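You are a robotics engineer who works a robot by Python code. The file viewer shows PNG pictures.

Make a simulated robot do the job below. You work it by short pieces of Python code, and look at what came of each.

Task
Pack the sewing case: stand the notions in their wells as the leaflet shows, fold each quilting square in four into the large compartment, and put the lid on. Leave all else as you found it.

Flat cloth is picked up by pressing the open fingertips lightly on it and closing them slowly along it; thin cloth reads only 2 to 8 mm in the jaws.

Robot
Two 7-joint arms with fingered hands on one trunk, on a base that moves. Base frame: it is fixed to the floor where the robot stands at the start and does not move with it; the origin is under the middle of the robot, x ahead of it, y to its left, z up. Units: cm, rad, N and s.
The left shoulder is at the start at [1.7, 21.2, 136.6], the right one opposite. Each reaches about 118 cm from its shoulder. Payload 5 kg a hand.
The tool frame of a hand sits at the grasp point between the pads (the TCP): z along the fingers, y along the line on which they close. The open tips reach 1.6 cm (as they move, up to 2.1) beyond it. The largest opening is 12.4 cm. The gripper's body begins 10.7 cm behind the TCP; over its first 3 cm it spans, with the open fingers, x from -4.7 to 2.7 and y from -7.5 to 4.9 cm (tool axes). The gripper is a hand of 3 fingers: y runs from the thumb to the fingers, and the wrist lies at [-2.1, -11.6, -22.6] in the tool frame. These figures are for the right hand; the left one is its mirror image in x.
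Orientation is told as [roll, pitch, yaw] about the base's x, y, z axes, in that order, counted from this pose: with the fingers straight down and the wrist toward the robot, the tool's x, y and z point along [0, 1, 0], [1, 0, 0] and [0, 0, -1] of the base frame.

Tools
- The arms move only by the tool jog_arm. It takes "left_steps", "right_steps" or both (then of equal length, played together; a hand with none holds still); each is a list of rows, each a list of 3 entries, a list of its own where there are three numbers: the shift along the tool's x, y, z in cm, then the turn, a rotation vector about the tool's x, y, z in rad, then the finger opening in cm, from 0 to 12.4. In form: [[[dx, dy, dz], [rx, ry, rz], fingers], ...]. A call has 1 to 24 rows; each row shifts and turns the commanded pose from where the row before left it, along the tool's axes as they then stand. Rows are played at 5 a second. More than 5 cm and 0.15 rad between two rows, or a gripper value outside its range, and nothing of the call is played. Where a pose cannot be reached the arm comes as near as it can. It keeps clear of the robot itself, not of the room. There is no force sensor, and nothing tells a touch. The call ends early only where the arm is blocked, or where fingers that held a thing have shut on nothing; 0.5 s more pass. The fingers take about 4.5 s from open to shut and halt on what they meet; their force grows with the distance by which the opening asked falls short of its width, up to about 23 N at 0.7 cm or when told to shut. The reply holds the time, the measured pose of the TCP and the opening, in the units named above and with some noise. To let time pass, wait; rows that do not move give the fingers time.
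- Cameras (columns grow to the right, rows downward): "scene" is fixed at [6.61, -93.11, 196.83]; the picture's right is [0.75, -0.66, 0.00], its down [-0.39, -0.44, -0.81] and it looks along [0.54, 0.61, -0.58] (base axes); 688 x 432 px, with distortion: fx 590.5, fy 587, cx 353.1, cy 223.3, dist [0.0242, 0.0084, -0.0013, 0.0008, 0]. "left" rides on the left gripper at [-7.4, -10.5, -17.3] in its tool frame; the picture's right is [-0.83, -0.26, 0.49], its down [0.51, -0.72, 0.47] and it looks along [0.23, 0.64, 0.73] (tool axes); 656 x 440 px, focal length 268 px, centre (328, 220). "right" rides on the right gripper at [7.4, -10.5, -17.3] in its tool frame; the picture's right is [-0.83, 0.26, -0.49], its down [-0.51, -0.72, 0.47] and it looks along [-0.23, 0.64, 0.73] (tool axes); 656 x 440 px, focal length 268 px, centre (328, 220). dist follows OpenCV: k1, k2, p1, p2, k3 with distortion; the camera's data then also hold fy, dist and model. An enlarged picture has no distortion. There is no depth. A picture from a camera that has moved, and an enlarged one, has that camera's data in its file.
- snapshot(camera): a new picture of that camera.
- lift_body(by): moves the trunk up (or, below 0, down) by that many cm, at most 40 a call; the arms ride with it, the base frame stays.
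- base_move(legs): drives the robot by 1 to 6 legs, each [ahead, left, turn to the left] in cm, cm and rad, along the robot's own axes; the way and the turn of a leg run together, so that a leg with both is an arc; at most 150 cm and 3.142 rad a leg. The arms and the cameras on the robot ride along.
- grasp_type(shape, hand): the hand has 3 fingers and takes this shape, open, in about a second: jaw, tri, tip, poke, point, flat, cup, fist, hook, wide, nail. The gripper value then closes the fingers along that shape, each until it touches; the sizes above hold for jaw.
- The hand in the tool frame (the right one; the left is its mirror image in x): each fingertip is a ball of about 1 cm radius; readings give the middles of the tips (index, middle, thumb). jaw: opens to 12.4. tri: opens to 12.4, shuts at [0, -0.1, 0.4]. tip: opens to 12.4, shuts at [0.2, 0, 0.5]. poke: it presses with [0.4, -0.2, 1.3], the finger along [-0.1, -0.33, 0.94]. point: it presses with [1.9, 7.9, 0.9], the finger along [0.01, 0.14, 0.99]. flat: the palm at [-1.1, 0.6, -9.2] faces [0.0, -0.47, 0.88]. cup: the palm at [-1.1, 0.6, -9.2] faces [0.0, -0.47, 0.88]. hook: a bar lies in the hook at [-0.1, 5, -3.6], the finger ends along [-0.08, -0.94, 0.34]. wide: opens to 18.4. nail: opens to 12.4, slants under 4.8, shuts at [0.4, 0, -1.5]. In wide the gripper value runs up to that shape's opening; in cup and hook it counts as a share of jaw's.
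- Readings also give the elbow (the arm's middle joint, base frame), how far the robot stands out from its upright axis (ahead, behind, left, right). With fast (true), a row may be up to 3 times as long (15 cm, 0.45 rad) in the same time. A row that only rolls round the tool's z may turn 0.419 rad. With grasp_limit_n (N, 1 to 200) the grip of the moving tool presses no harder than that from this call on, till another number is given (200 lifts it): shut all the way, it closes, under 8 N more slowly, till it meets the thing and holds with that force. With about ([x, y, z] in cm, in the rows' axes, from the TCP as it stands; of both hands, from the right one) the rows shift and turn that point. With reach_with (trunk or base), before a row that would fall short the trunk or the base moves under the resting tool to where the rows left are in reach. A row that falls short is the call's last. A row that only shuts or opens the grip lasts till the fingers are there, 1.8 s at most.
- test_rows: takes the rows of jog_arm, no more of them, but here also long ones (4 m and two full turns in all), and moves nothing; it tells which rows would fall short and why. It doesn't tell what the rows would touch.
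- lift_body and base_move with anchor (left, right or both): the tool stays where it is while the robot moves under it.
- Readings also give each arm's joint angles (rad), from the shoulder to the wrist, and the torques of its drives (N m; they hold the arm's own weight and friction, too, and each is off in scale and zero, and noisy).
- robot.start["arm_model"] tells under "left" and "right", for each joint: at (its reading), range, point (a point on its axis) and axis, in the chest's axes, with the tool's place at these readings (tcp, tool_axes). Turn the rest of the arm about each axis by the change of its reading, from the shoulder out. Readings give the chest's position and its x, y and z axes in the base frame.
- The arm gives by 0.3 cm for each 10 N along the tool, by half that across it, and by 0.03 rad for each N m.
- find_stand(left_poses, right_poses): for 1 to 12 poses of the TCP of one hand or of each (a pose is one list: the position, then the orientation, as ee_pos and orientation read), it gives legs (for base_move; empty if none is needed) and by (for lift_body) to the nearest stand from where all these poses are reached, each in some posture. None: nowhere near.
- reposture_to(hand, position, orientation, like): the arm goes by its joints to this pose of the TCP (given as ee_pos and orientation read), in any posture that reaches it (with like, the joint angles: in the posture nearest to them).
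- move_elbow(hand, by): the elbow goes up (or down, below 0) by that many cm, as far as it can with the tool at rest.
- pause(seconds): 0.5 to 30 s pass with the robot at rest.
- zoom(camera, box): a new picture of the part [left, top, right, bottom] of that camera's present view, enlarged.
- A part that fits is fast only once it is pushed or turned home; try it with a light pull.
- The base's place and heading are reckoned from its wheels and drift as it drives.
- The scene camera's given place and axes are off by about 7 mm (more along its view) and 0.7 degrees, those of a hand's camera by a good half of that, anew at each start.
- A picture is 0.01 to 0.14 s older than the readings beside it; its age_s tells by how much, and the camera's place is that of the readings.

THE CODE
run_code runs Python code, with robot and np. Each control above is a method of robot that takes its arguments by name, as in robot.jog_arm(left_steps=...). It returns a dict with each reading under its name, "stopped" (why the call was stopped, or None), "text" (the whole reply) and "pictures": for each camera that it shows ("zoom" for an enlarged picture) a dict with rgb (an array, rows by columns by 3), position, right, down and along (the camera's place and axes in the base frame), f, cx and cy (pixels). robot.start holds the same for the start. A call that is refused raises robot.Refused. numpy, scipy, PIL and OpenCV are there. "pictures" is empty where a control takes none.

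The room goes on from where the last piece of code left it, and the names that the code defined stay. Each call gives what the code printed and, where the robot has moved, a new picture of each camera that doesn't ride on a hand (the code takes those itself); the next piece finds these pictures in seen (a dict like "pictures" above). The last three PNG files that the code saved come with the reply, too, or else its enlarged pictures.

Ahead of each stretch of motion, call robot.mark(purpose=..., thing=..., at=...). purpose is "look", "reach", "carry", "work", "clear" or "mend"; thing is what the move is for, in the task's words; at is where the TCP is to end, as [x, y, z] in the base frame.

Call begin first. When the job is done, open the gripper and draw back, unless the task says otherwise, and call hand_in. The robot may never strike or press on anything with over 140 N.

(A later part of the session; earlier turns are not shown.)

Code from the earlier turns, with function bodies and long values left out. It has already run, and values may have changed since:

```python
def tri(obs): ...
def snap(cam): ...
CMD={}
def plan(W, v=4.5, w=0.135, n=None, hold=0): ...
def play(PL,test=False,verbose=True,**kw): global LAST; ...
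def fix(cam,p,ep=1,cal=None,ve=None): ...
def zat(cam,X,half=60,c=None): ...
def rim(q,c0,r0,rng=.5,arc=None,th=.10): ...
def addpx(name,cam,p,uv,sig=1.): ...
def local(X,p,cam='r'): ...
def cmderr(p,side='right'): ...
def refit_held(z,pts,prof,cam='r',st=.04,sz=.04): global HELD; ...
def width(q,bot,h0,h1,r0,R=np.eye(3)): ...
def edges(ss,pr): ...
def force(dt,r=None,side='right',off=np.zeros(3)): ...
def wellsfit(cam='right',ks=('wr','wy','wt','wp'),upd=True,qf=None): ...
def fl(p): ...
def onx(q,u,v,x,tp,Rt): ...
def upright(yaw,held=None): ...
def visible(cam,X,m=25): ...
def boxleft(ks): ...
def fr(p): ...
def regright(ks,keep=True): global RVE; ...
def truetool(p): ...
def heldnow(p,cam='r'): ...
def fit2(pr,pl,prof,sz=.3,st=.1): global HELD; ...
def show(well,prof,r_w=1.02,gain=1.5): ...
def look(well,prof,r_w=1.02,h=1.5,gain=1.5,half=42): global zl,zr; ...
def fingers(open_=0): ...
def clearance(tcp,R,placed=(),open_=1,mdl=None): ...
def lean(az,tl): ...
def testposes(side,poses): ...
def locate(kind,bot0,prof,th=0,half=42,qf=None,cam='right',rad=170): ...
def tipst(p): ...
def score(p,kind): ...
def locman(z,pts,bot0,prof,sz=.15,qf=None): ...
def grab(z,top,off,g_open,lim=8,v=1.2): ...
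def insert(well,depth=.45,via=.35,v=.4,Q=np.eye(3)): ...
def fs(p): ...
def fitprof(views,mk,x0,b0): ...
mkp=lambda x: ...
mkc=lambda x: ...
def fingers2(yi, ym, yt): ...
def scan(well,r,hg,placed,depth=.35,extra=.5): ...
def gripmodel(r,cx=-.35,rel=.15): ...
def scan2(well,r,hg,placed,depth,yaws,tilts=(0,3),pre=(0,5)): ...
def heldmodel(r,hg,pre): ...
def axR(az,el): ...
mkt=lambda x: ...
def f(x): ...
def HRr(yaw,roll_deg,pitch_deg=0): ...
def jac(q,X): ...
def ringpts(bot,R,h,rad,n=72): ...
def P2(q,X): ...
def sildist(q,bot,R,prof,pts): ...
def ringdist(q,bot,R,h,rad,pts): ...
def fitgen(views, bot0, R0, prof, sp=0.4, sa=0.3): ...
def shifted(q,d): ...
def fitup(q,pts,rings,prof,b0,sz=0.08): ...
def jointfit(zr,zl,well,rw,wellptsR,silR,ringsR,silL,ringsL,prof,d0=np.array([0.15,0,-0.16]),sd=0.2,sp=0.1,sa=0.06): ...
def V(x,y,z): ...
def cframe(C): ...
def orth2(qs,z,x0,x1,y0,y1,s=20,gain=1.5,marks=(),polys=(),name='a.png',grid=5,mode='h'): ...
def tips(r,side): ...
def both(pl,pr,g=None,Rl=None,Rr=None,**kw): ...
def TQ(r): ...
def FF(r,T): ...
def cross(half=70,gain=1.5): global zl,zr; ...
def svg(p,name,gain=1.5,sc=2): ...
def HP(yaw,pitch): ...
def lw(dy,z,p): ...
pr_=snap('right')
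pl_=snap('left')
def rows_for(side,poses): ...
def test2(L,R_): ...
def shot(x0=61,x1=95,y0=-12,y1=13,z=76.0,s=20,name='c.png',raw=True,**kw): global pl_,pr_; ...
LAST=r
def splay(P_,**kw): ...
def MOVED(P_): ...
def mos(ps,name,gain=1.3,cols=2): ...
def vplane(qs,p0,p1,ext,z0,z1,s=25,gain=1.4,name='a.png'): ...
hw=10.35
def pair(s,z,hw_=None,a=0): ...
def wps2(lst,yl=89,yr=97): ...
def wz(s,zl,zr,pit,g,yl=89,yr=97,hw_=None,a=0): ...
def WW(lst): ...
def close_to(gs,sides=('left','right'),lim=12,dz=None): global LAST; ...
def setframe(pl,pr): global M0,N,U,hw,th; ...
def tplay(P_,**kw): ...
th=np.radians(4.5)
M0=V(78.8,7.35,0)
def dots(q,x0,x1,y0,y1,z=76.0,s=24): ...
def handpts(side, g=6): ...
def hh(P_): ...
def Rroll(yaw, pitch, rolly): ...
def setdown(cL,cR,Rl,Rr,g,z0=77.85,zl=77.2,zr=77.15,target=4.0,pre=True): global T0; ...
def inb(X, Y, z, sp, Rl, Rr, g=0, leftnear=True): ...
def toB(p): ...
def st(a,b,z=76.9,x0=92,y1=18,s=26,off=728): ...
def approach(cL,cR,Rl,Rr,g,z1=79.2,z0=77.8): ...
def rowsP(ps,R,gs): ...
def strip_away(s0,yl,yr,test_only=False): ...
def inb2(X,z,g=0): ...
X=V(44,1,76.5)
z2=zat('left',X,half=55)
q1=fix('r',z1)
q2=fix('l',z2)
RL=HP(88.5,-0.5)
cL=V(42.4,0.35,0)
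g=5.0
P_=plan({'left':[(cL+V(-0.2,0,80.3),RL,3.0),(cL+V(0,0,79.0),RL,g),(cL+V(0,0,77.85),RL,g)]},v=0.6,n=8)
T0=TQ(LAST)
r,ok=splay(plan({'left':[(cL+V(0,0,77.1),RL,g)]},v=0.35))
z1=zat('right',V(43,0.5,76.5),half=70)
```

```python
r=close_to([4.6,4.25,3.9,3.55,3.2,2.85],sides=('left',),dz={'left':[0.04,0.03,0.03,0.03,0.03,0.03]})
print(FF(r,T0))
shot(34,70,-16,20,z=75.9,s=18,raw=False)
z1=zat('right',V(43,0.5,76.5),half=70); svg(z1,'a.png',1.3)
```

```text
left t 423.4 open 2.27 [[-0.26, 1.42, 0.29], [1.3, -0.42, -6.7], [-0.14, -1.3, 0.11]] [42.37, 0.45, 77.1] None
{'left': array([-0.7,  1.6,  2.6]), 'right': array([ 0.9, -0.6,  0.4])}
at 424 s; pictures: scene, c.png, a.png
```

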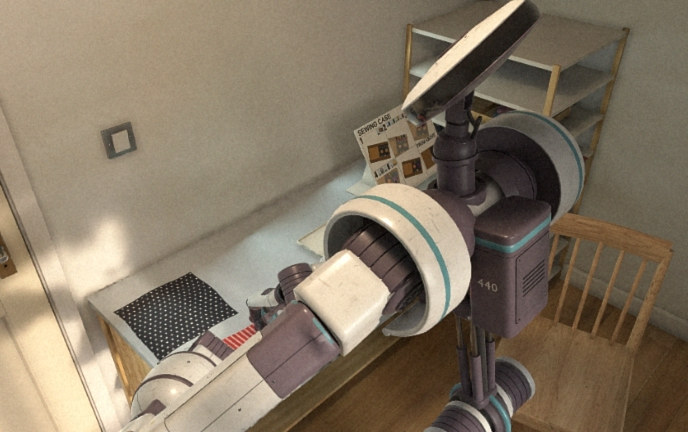

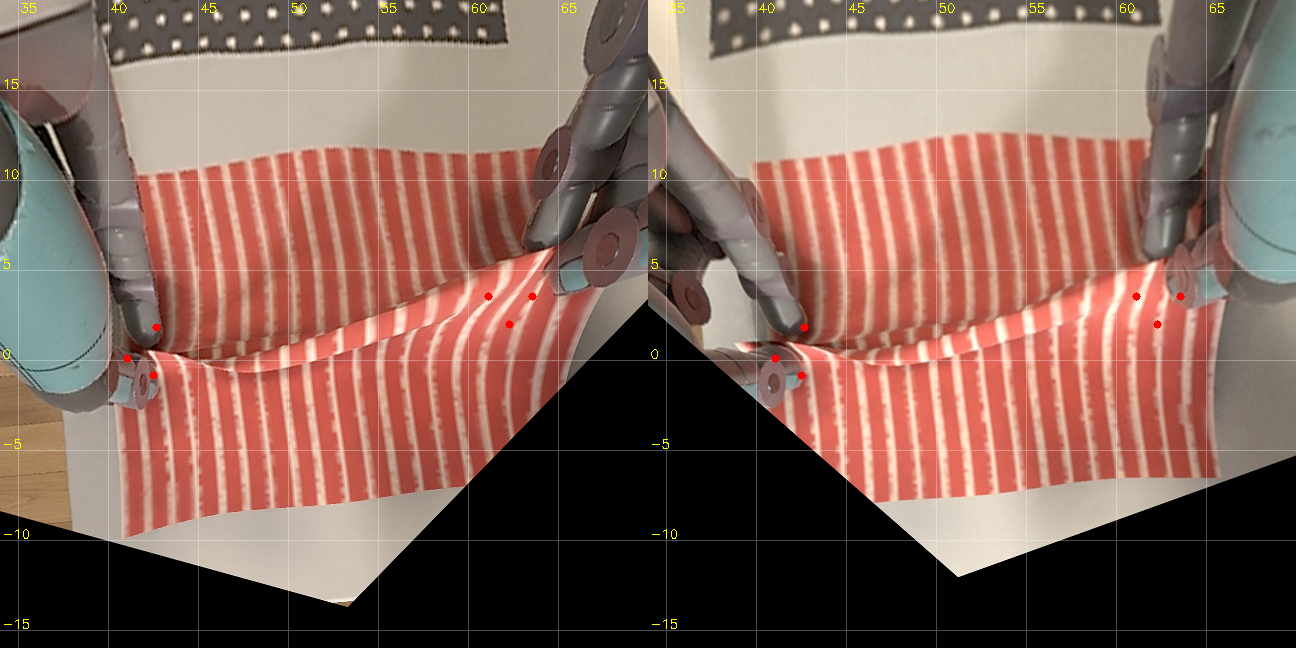

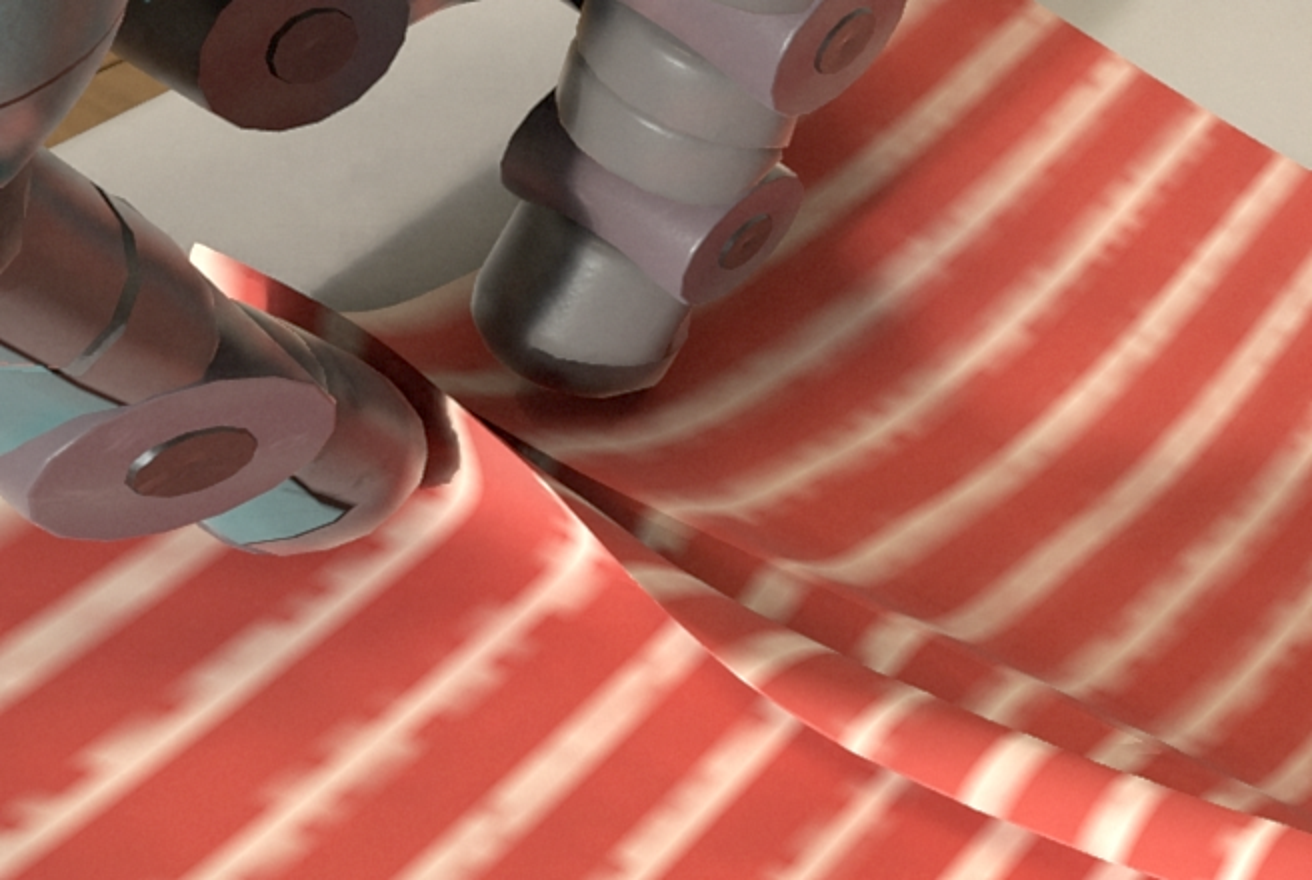

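```python
cL=V(42.45,0.3,0); g=5.6
r,ok=splay(plan({'left':[(cL+V(0,0,77.9),RL,3.2),(cL+V(0,0,78.0),RL,g),(cL+V(0,0,77.8),RL,g)]},v=0.3,n=8))
shot(34,70,-16,20,z=75.9,s=18,raw=False)
z1=zat('right',V(43,0.5,76.5),half=70); svg(z1,'a.png',1.3)
print(r['left_fingertips'],r['right_opening'])
```

```text
left t 429.3 pos [42.44, 0.38, 77.81] err [-0.01  0.08  0.01] rot err [0.002, -0.0, 0.003] open 5.38 elbow [12.29, -40.09, 119.0] chest z 136.97
[[-0.04, 3.72, 0.48], [1.18, -0.43, -5.6], [0.01, -3.92, 0.43]] 0.47
at 430 s; pictures: scene, c.png, a.png
```

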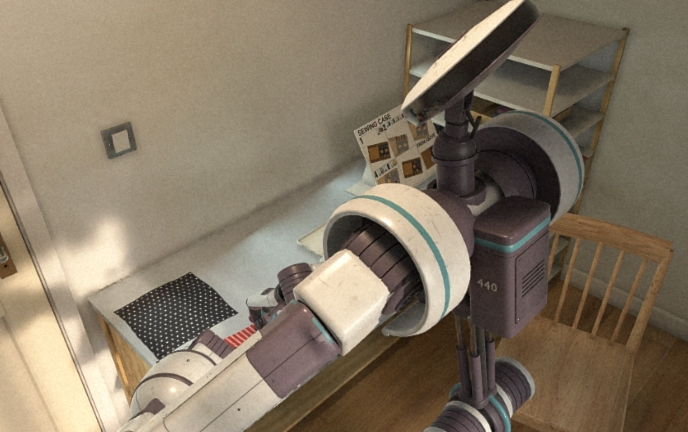

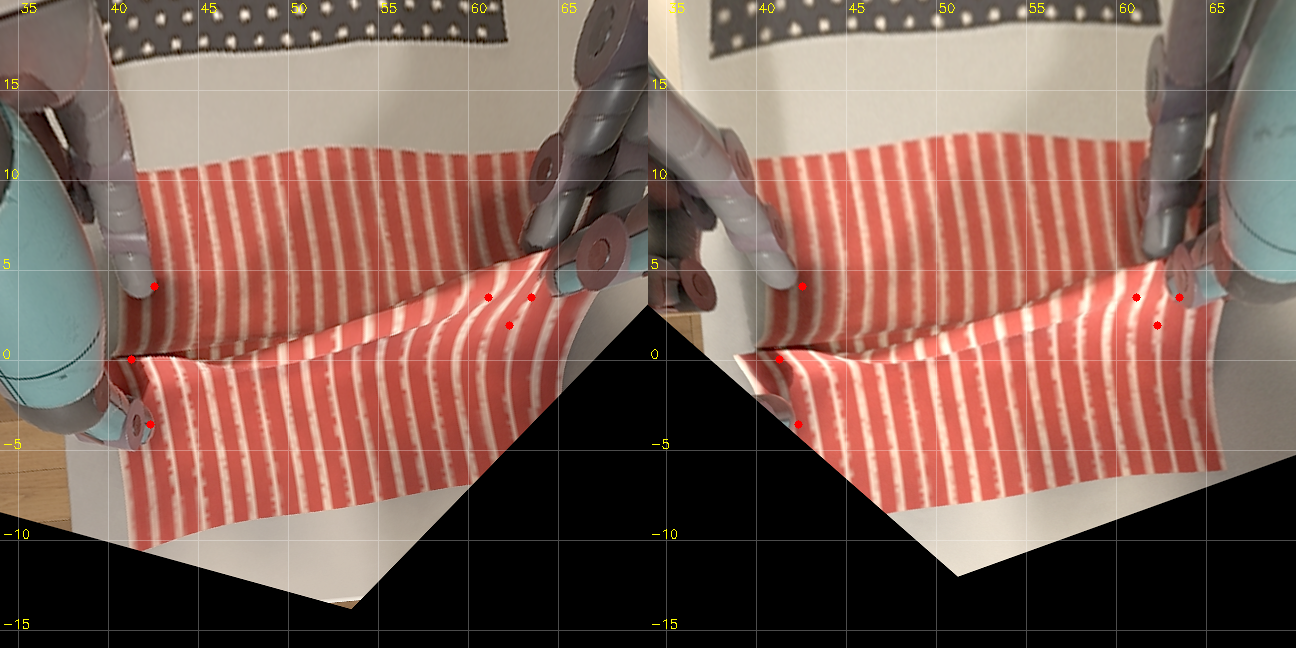

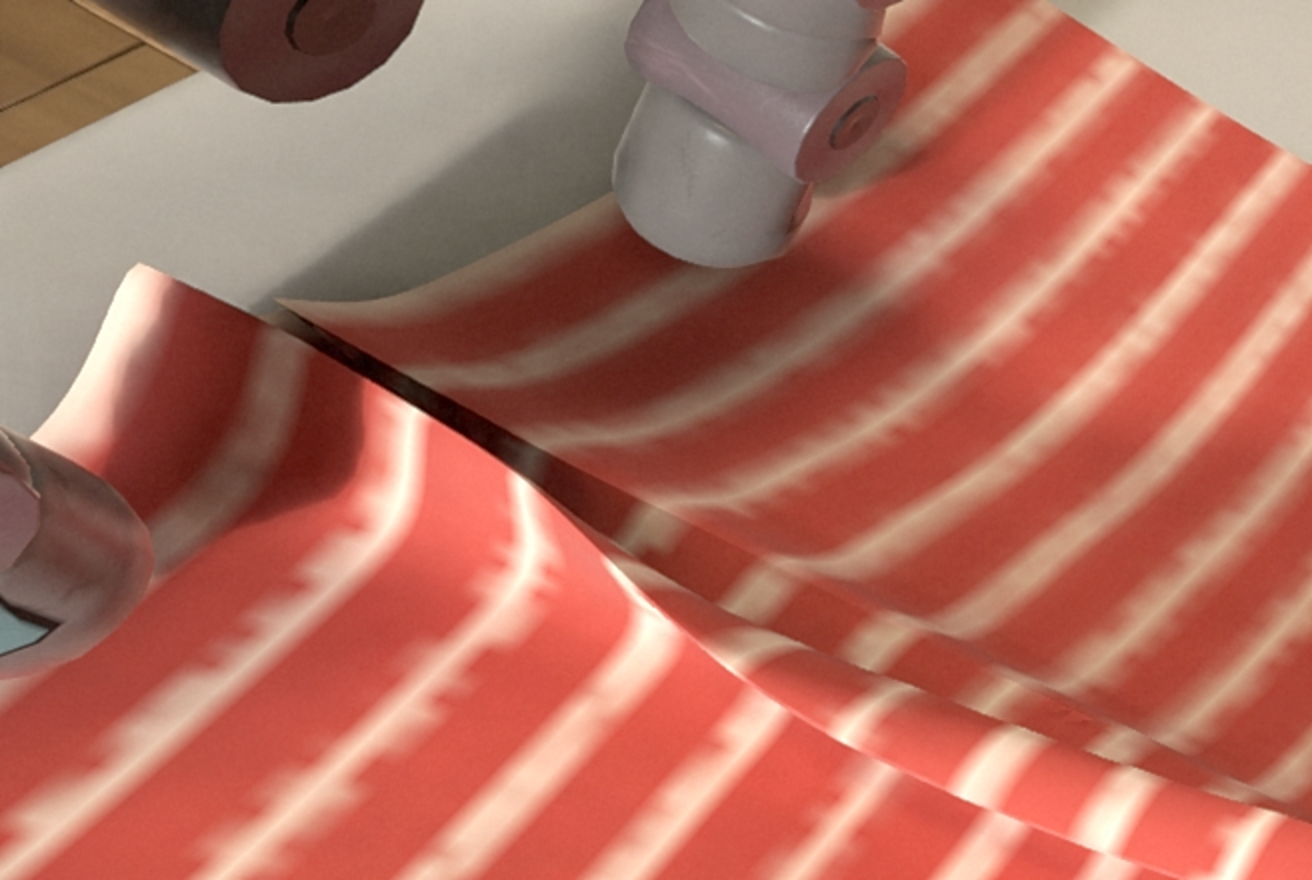

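```python
RL=HP(88.5,-1.1)
T0=TQ(LAST)
r,ok=splay(plan({'left':[(cL+V(0,0,77.05),RL,g)]},v=0.35))
print(FF(r,T0),r['left_fingertips'])
r=close_to([5.25,4.9,4.55,4.2,3.85],sides=('left',),dz={'left':[0.0,0.02,0.02,0.03,0.03]})
print(FF(r,T0))
shot(34,70,-16,20,z=75.9,s=18,raw=False)
z1=zat('right',V(43,0.5,76.5),half=70); svg(z1,'a.png',1.3)
```

```text
left t 433.5 pos [42.46, 0.4, 77.31] err [0.01 0.1  0.26] rot err [0.003, -0.002, 0.003] open 5.35 elbow [12.4, -39.9, 118.69] chest z 136.99
{'left': array([-1.2,  1. ,  6. ]), 'right': array([ 1. ,  0.1, -0.3])} [[-0.02, 3.71, 0.48], [1.18, -0.43, -5.6], [0.01, -3.92, 0.43]]
left t 435.7 open 3.75 [[-0.11, 2.67, 0.51], [1.21, -0.52, -5.82], [-0.01, -3.18, 0.43]] [42.51, 0.23, 77.31] None
{'left': array([-0.1, -1.5,  8.8]), 'right': array([-0.1,  0.9, -1.2])}
at 437 s; pictures: scene, c.png, a.png
```

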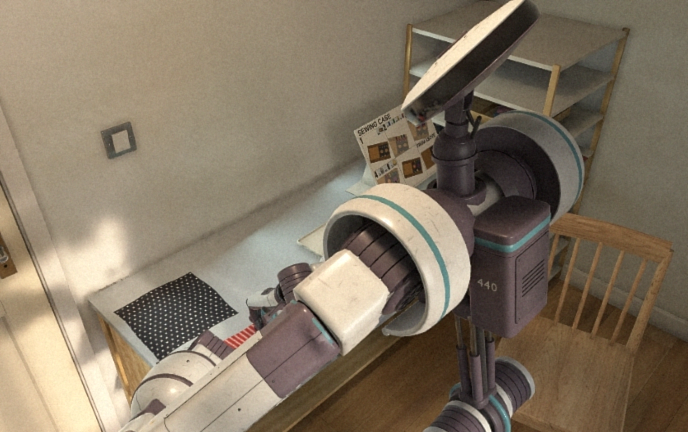

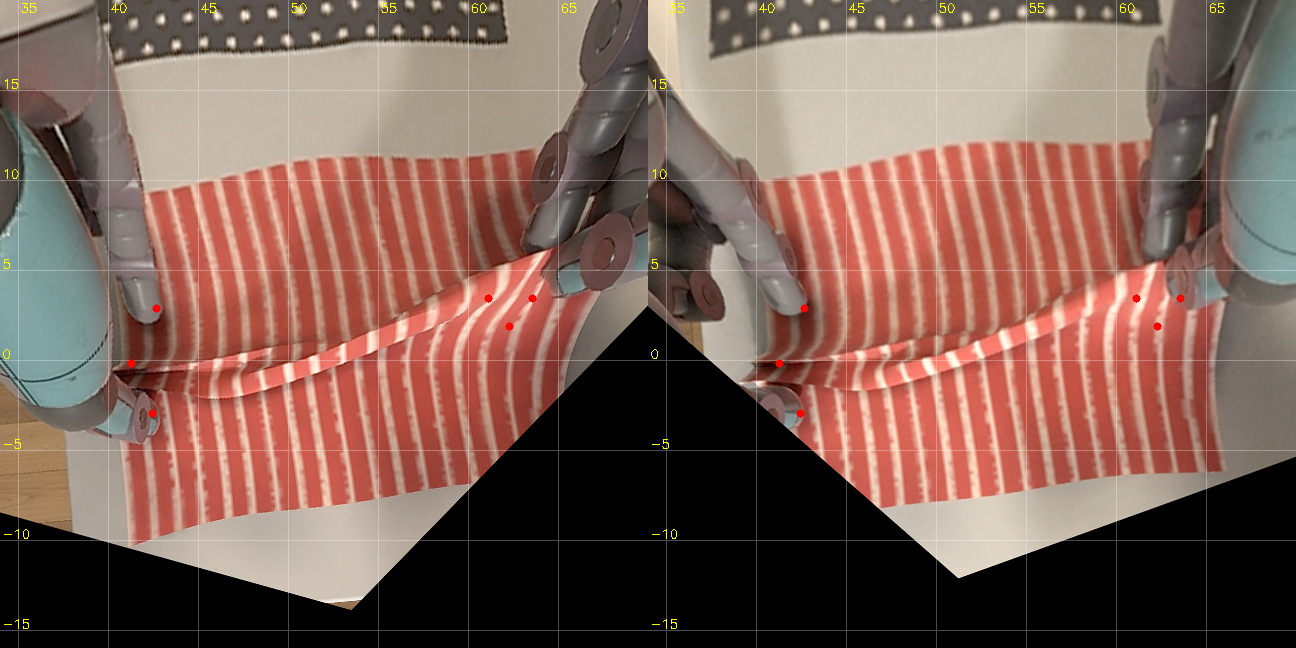

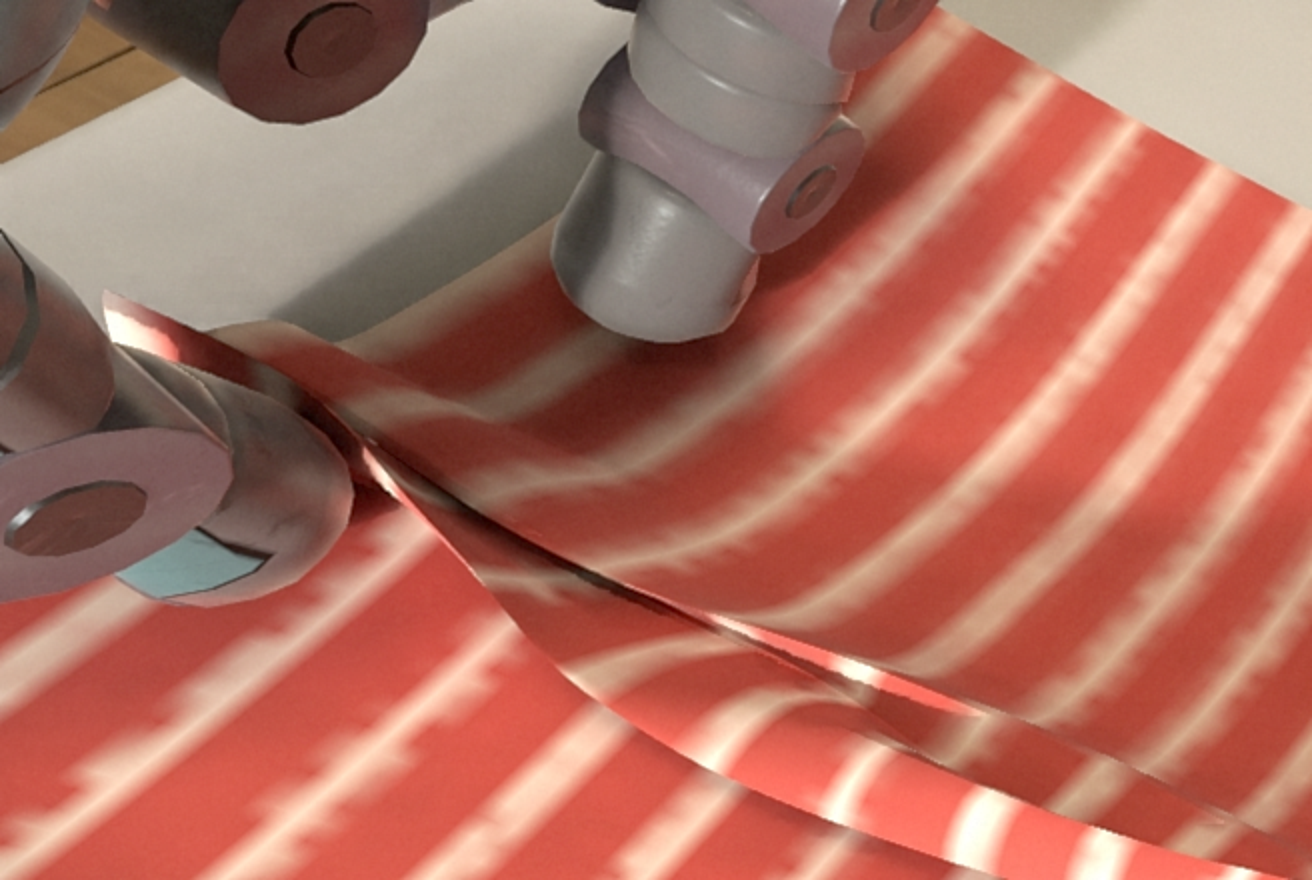

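```python
r=close_to([3.5,3.15,2.8,2.45],sides=('left',),dz={'left':[0.0,0.0,0.0,0.0]})
print(FF(r,T0))
shot(34,70,-16,20,z=75.9,s=18,raw=False)
z1=zat('right',V(43,0.5,76.5),half=70); svg(z1,'a.png',1.3)
```

```text
left t 440.3 open 1.8 [[-0.39, 1.13, 0.3], [1.33, -0.39, -6.99], [-0.08, -1.29, 0.21]] [42.4, 0.38, 77.15] None
{'left': array([-1.1,  1.7,  4.3]), 'right': array([ 0.4,  0.8, -0.4])}
at 441 s; pictures: scene, c.png, a.png
```

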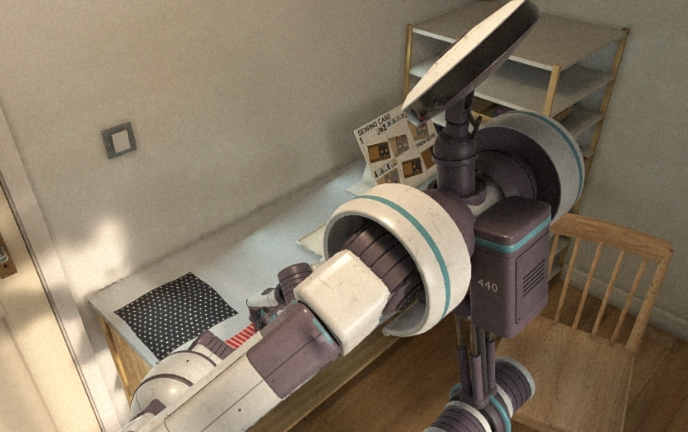

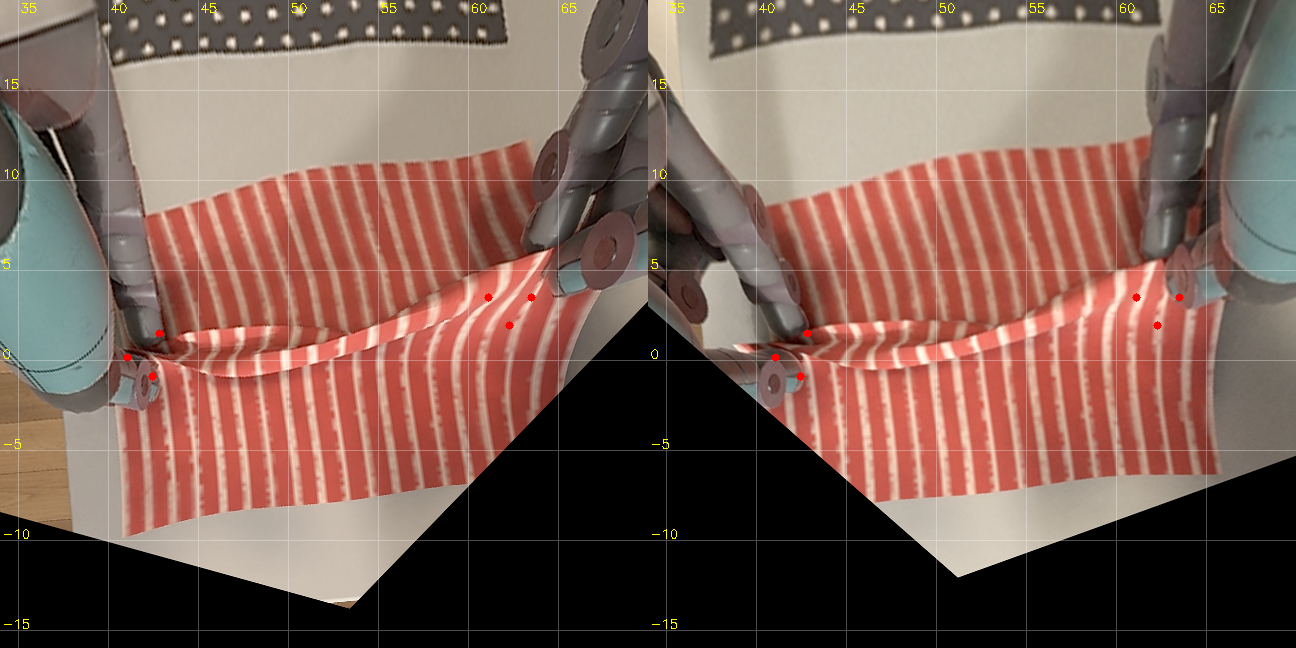

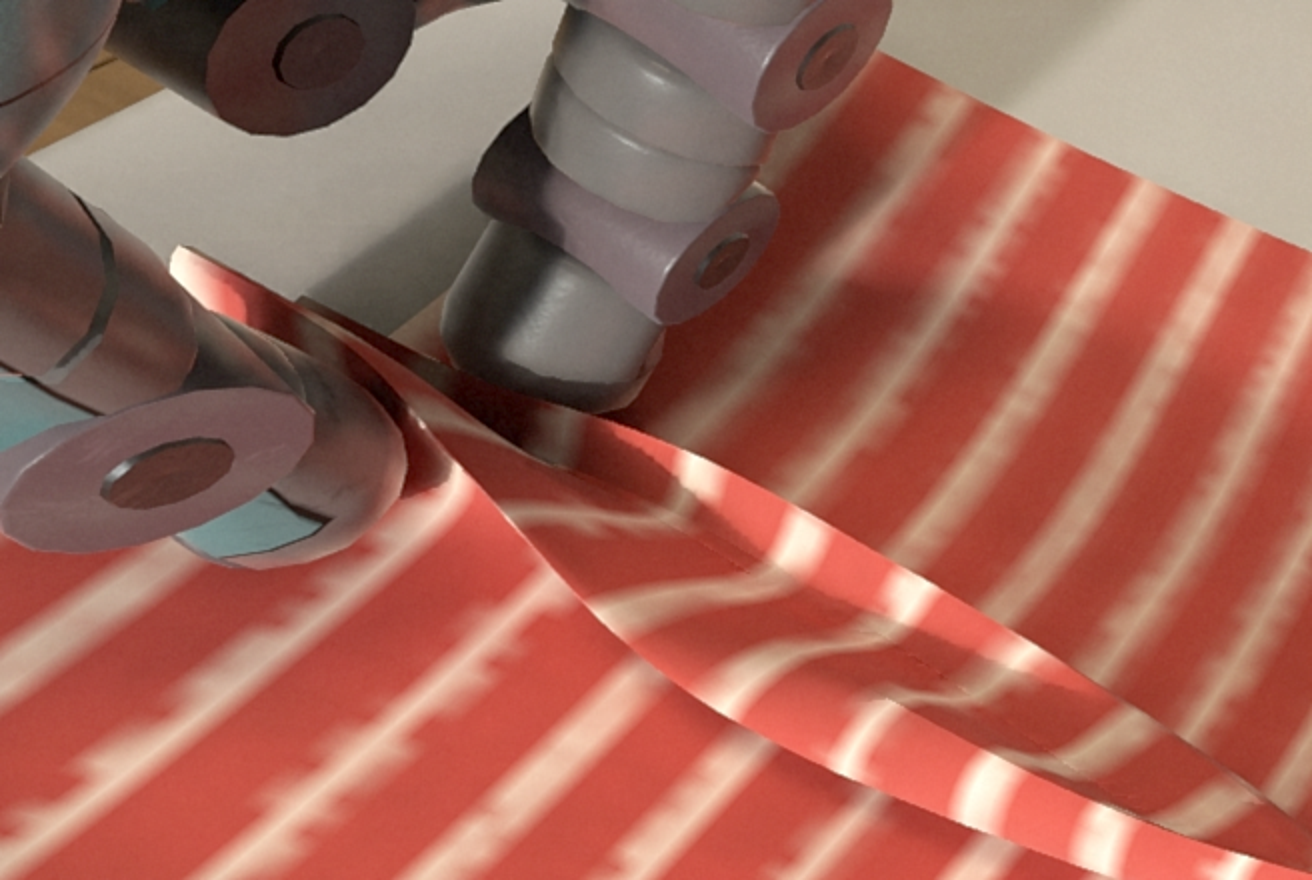

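```python
r=close_to([1.3,0,0],sides=('left',),dz={'left':[0,0,0]})
pL=CMD['left'][0].copy()
r,ok=splay(plan({'left':[(V(pL[0]-0.3,pL[1],81.0),RL,0)]},v=0.9))
print(r['left_fingertips'],r['right_fingertips'],r['right_opening'])
shot(34,70,-16,20,z=75.9,s=18,raw=True)
```

```text
left t 445.3 open 1.02 [[-0.39, 1.07, 0.41], [1.16, -0.25, -6.98], [-0.1, -0.99, 0.28]] [42.39, 0.47, 77.23] None
left t 447.2 pos [42.15, 0.28, 81.01] err [ 0.   -0.02  0.01] rot err [0.0, -0.002, 0.003] open 0.95 elbow [11.51, -40.3, 121.01] chest z 136.98
[[-0.41, 1.03, 0.41], [1.13, -0.35, -7.13], [-0.1, -0.99, 0.28]] [[0.89, 0.91, 0.4], [-1.5, 0.66, 0.27], [-0.1, -0.76, 0.18]] 0.47
at 447 s; pictures: scene, a.png, b.png, c.png
```

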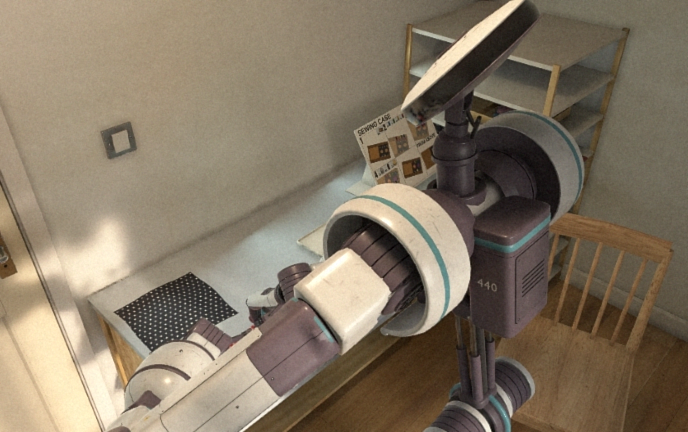

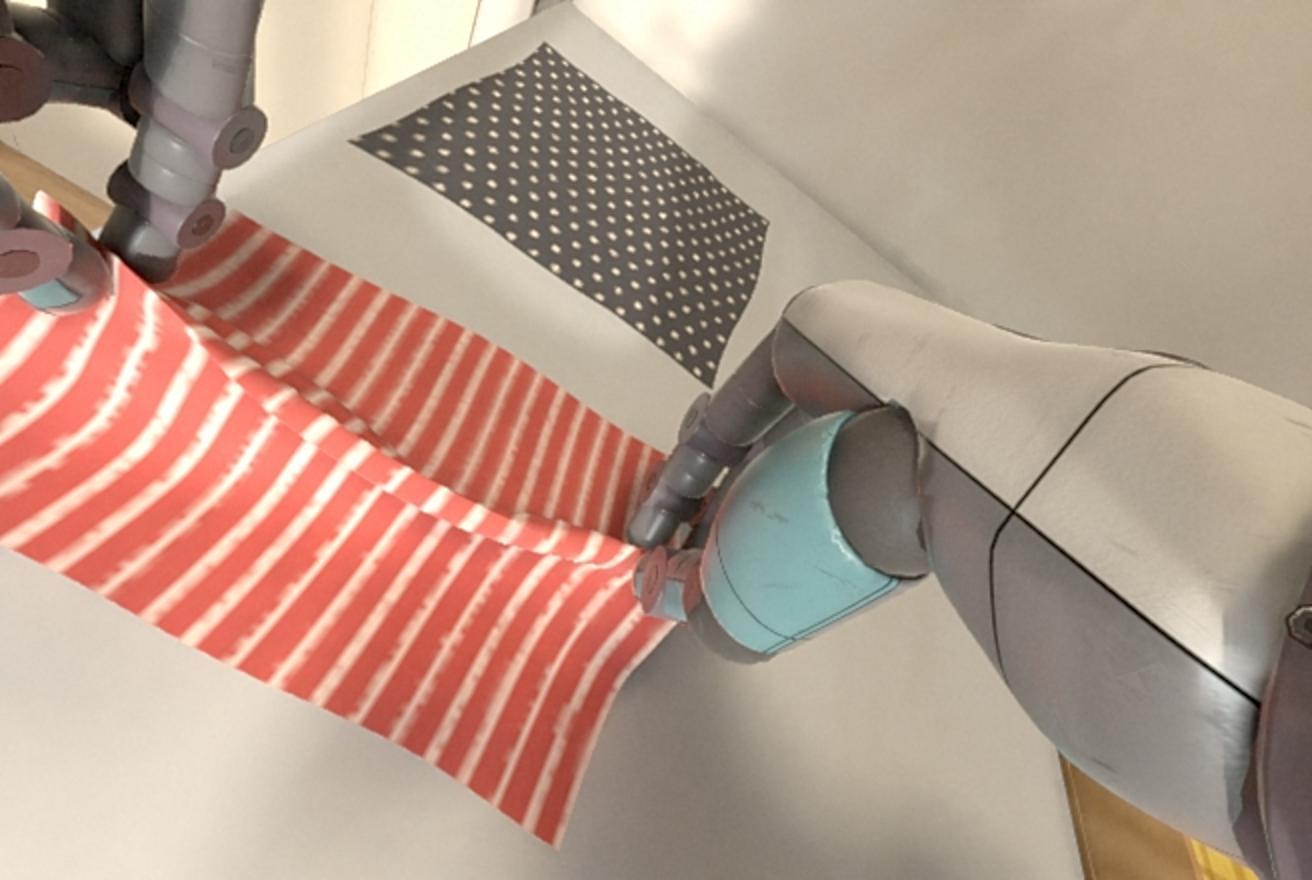

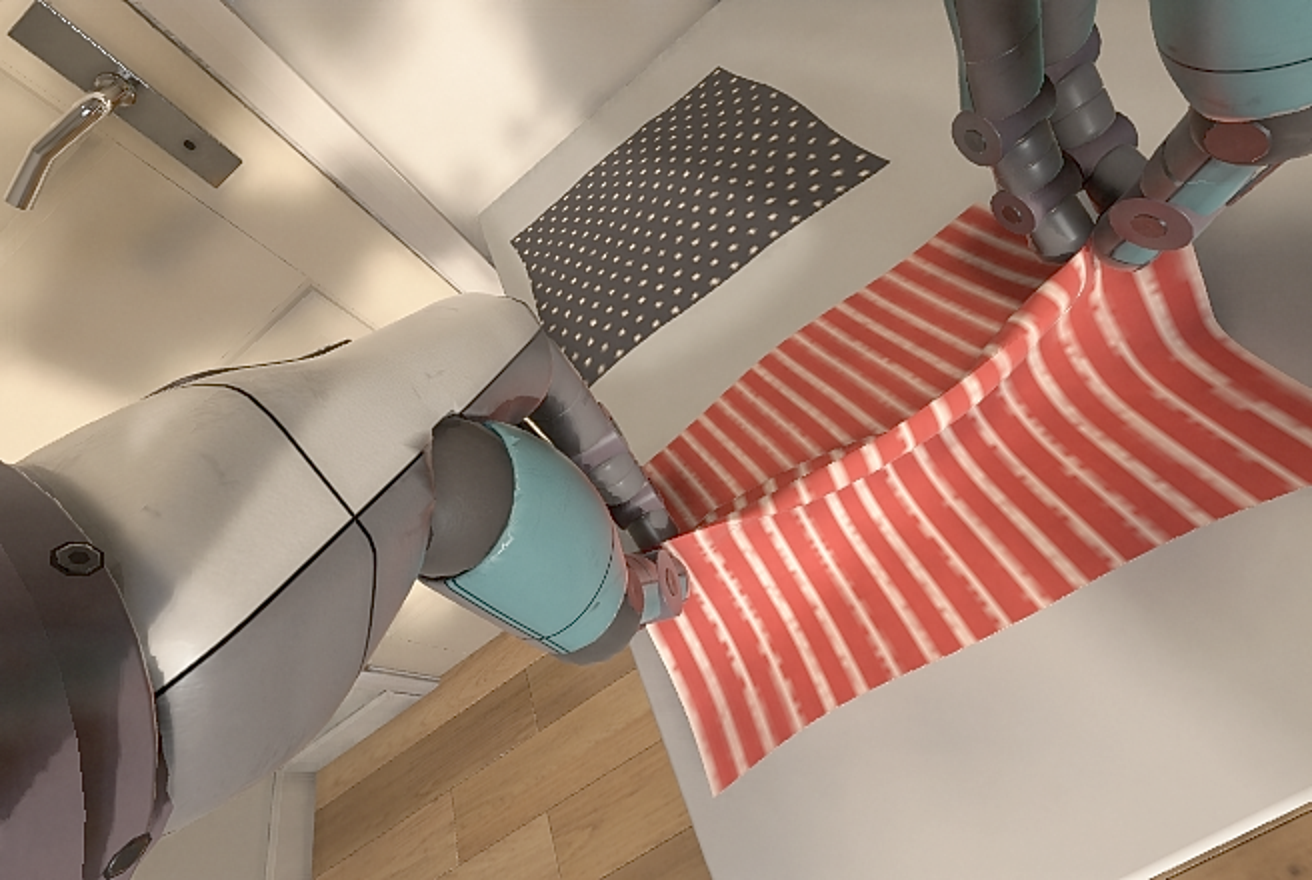

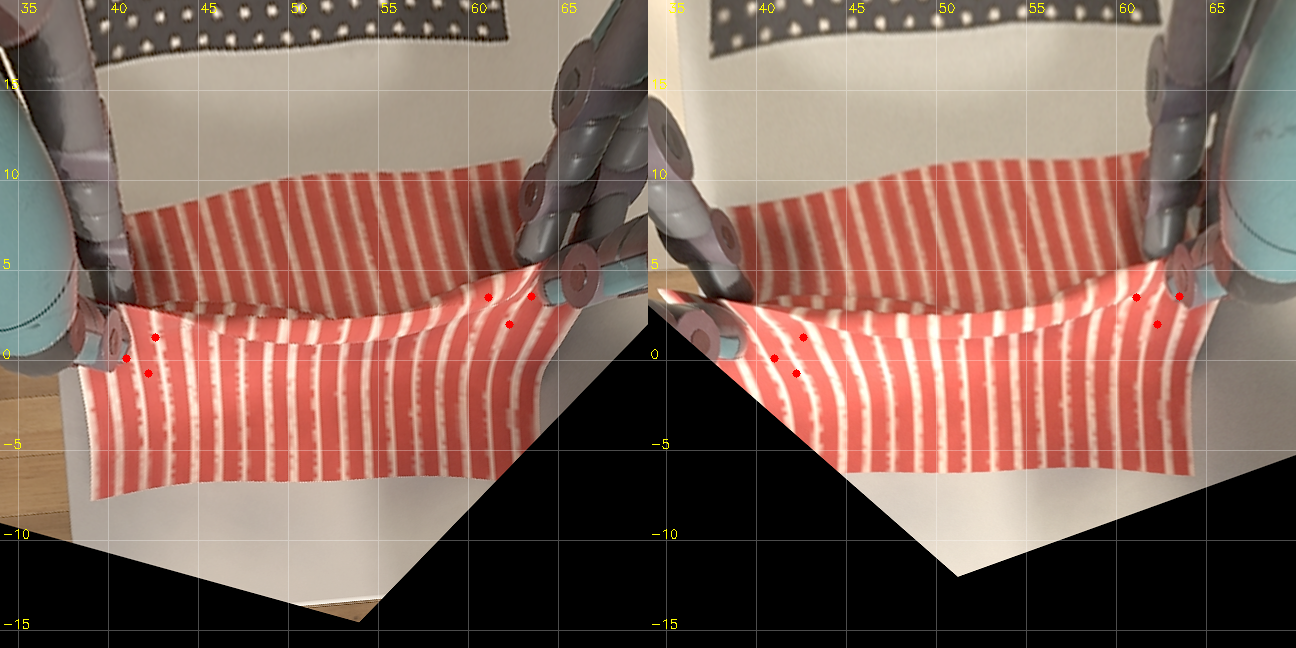

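```python
pL=CMD['left'][0].copy(); pR=CMD['right'][0].copy()
setframe(pL,pR); print(M0,hw,np.degrees(th))
hw=10.13
A1=wz(0.2,85.5,86.0,0,0,89,96,a=0.5); A2=wz(1,90.6,91.6,0,0,89,96,a=5)
thS=np.radians(6.0); cS=V(79,22.5,0); uS=V(np.cos(thS),np.sin(thS),0)
setframe(cS-uS*10.13,cS+uS*10.13)
A3=wz(-10,91,92,2,0,89,96,a=-4); A4=wz(0,89.6,90.6,3,0,89,96)
W1=WW([A1,A2,A3,A4])
P_=plan(W1,v=[1.6,2.4,3.6,3.0]); print(len(P_['left'][0]),hh(P_))
play(P_,test=True)
```

```text
[52.12  1.5   0.  ] 10.042096636056154 6.868585770350394
17 [0.8, 0.8, 0.9, 0.9, 0.9, 0.9, 1.0, 1.0, 1.0, 1.0, 1.0, 1.0, 1.0, 1.0, 1.0, 1.0, 1.0]
every row is in reach
left fingertips at the last pose, as now bent (base frame): [[69.3, 22.5, 89.2], [67.7, 20.8, 96.6], [69.0, 20.5, 89.3]]
right fingertips at the last pose, as now bent (base frame): [[88.1, 24.4, 90.2], [90.5, 24.5, 90.3], [89.2, 22.9, 90.3]]
at 450 s; pictures: scene
```

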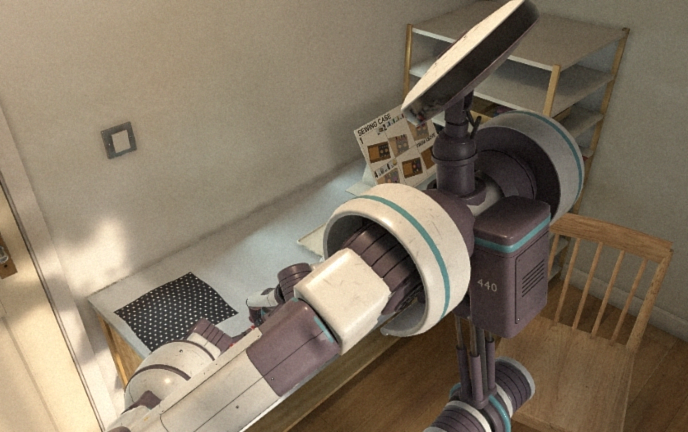

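```python
robot.mark(purpose='work',thing='red quilting square',at=[89.1,23.6,90.6])
r,ok=splay(P_)
print(r['left_opening'],r['right_opening'])
pr_=snap('right'); pl_=snap('left'); svg(pr_,'a.png'); svg(pl_,'b.png')
vplane([fix('l',pl_),fix('r',pr_)],CMD['left'][0],CMD['right'][0],4,74,92,s=22,name='c.png')
```

```text
left t 454.4 pos [68.94, 21.44, 89.53] err [ 0.01 -0.   -0.07] rot err [-0.003, 0.0, -0.0] open 0.95 elbow [30.7, -16.81, 107.5] chest z 137.02
right t 454.4 pos [89.08, 23.59, 90.57] err [ 0.01  0.03 -0.03] rot err [0.001, -0.002, -0.002] open 0.47 elbow [128.1, -14.89, 108.89] chest z 137.02
0.95 0.47
at 455 s; pictures: scene, a.png, b.png, c.png
```

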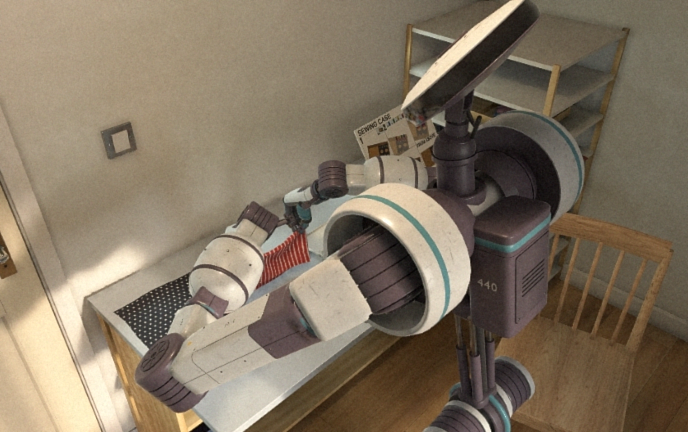

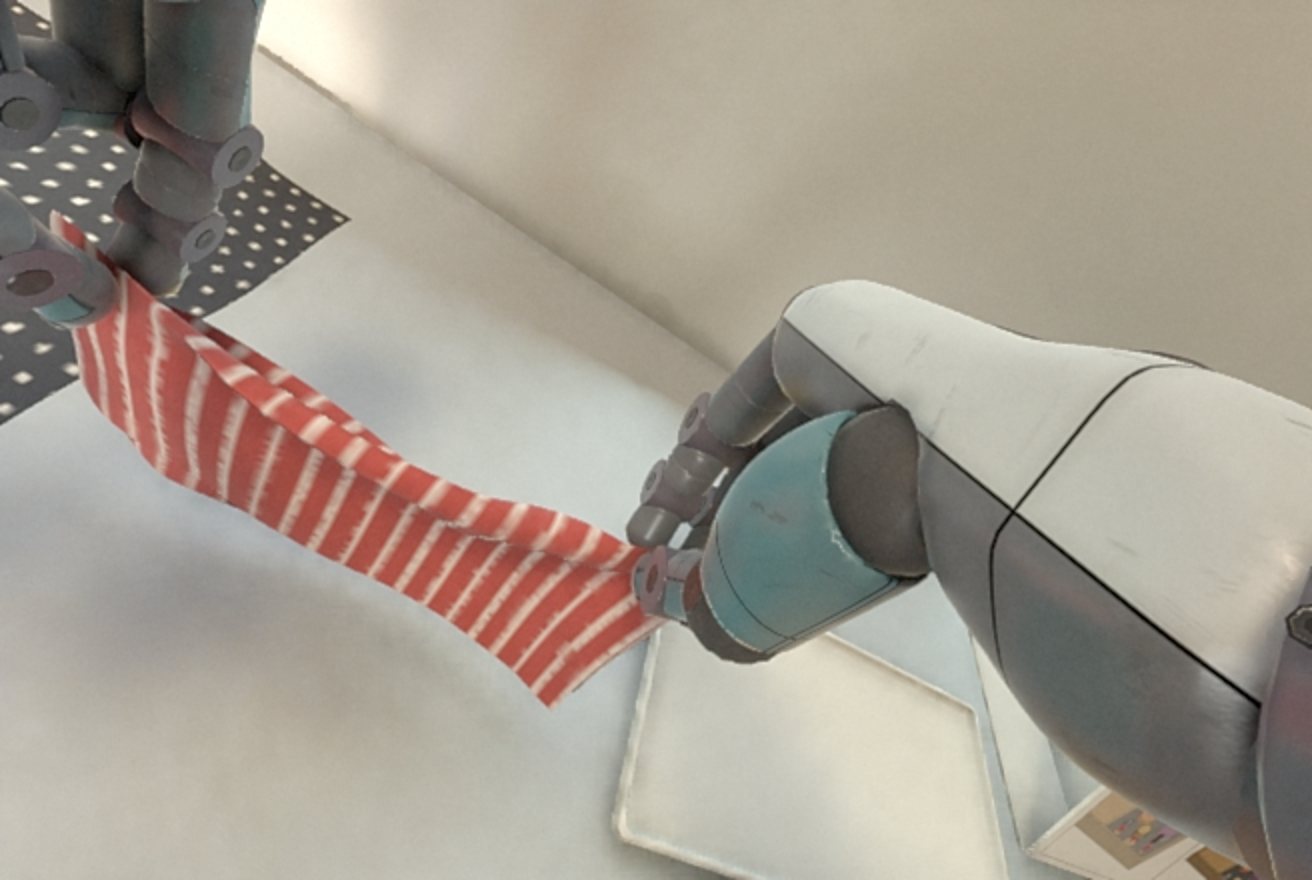

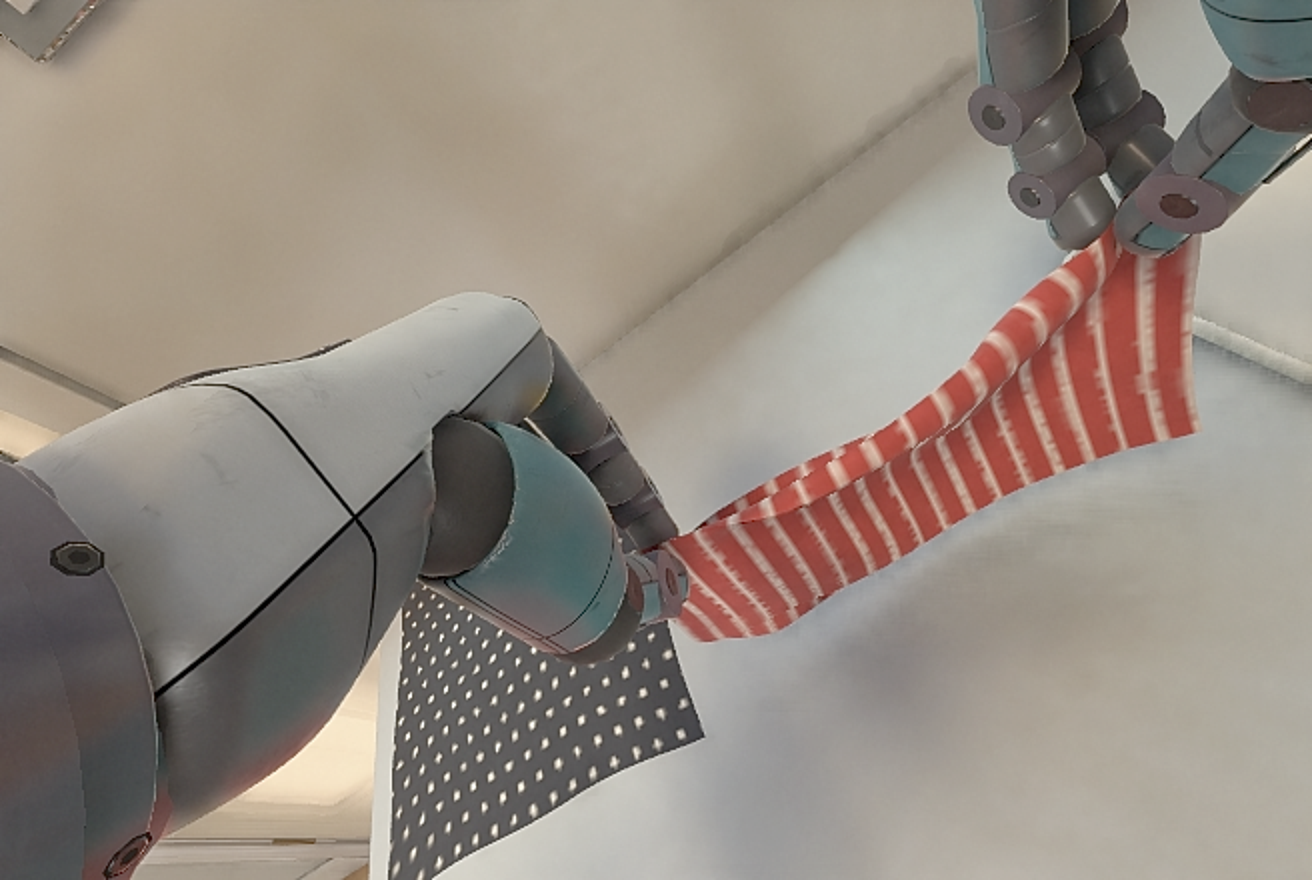

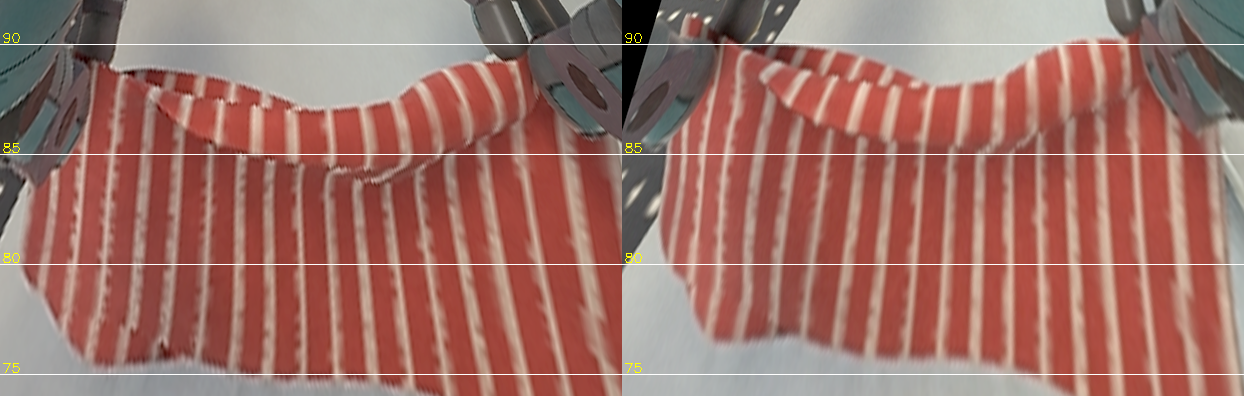

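```python
hw=10.42
T0=TQ(LAST)
r,ok=splay(plan(WW([wz(0,89.0,89.9,5,0,89,96)]),v=0.35))
print(FF(r,T0),r['left_opening'],r['right_opening'],r['left_fingertips'],r['right_fingertips'])
pr_=snap('right'); pl_=snap('left'); svg(pr_,'a.png'); svg(pl_,'b.png')
vplane([fix('l',pl_),fix('r',pr_)],CMD['left'][0],CMD['right'][0],4,72,92,s=22,name='c.png')
```

```text
left t 458.2 pos [68.61, 21.36, 88.99] err [-0.03 -0.05 -0.01] rot err [-0.0, 0.002, 0.002] open 0.95 elbow [30.29, -17.6, 107.1] chest z 137.02
right t 458.2 pos [89.33, 23.62, 89.89] err [-0.03  0.03 -0.01] rot err [-0.0, -0.0, -0.002] open 0.47 elbow [128.5, -15.71, 108.49] chest z 137.02
{'left': array([ 0.1, -0.4,  0.5]), 'right': array([-0. , -1.1,  1.4])} 0.95 0.47 [[-0.41, 1.03, 0.41], [1.13, -0.35, -7.13], [-0.1, -0.99, 0.28]] [[0.89, 0.91, 0.4], [-1.5, 0.66, 0.27], [-0.13, -0.73, 0.22]]
at 458 s; pictures: scene, a.png, b.png, c.png
```

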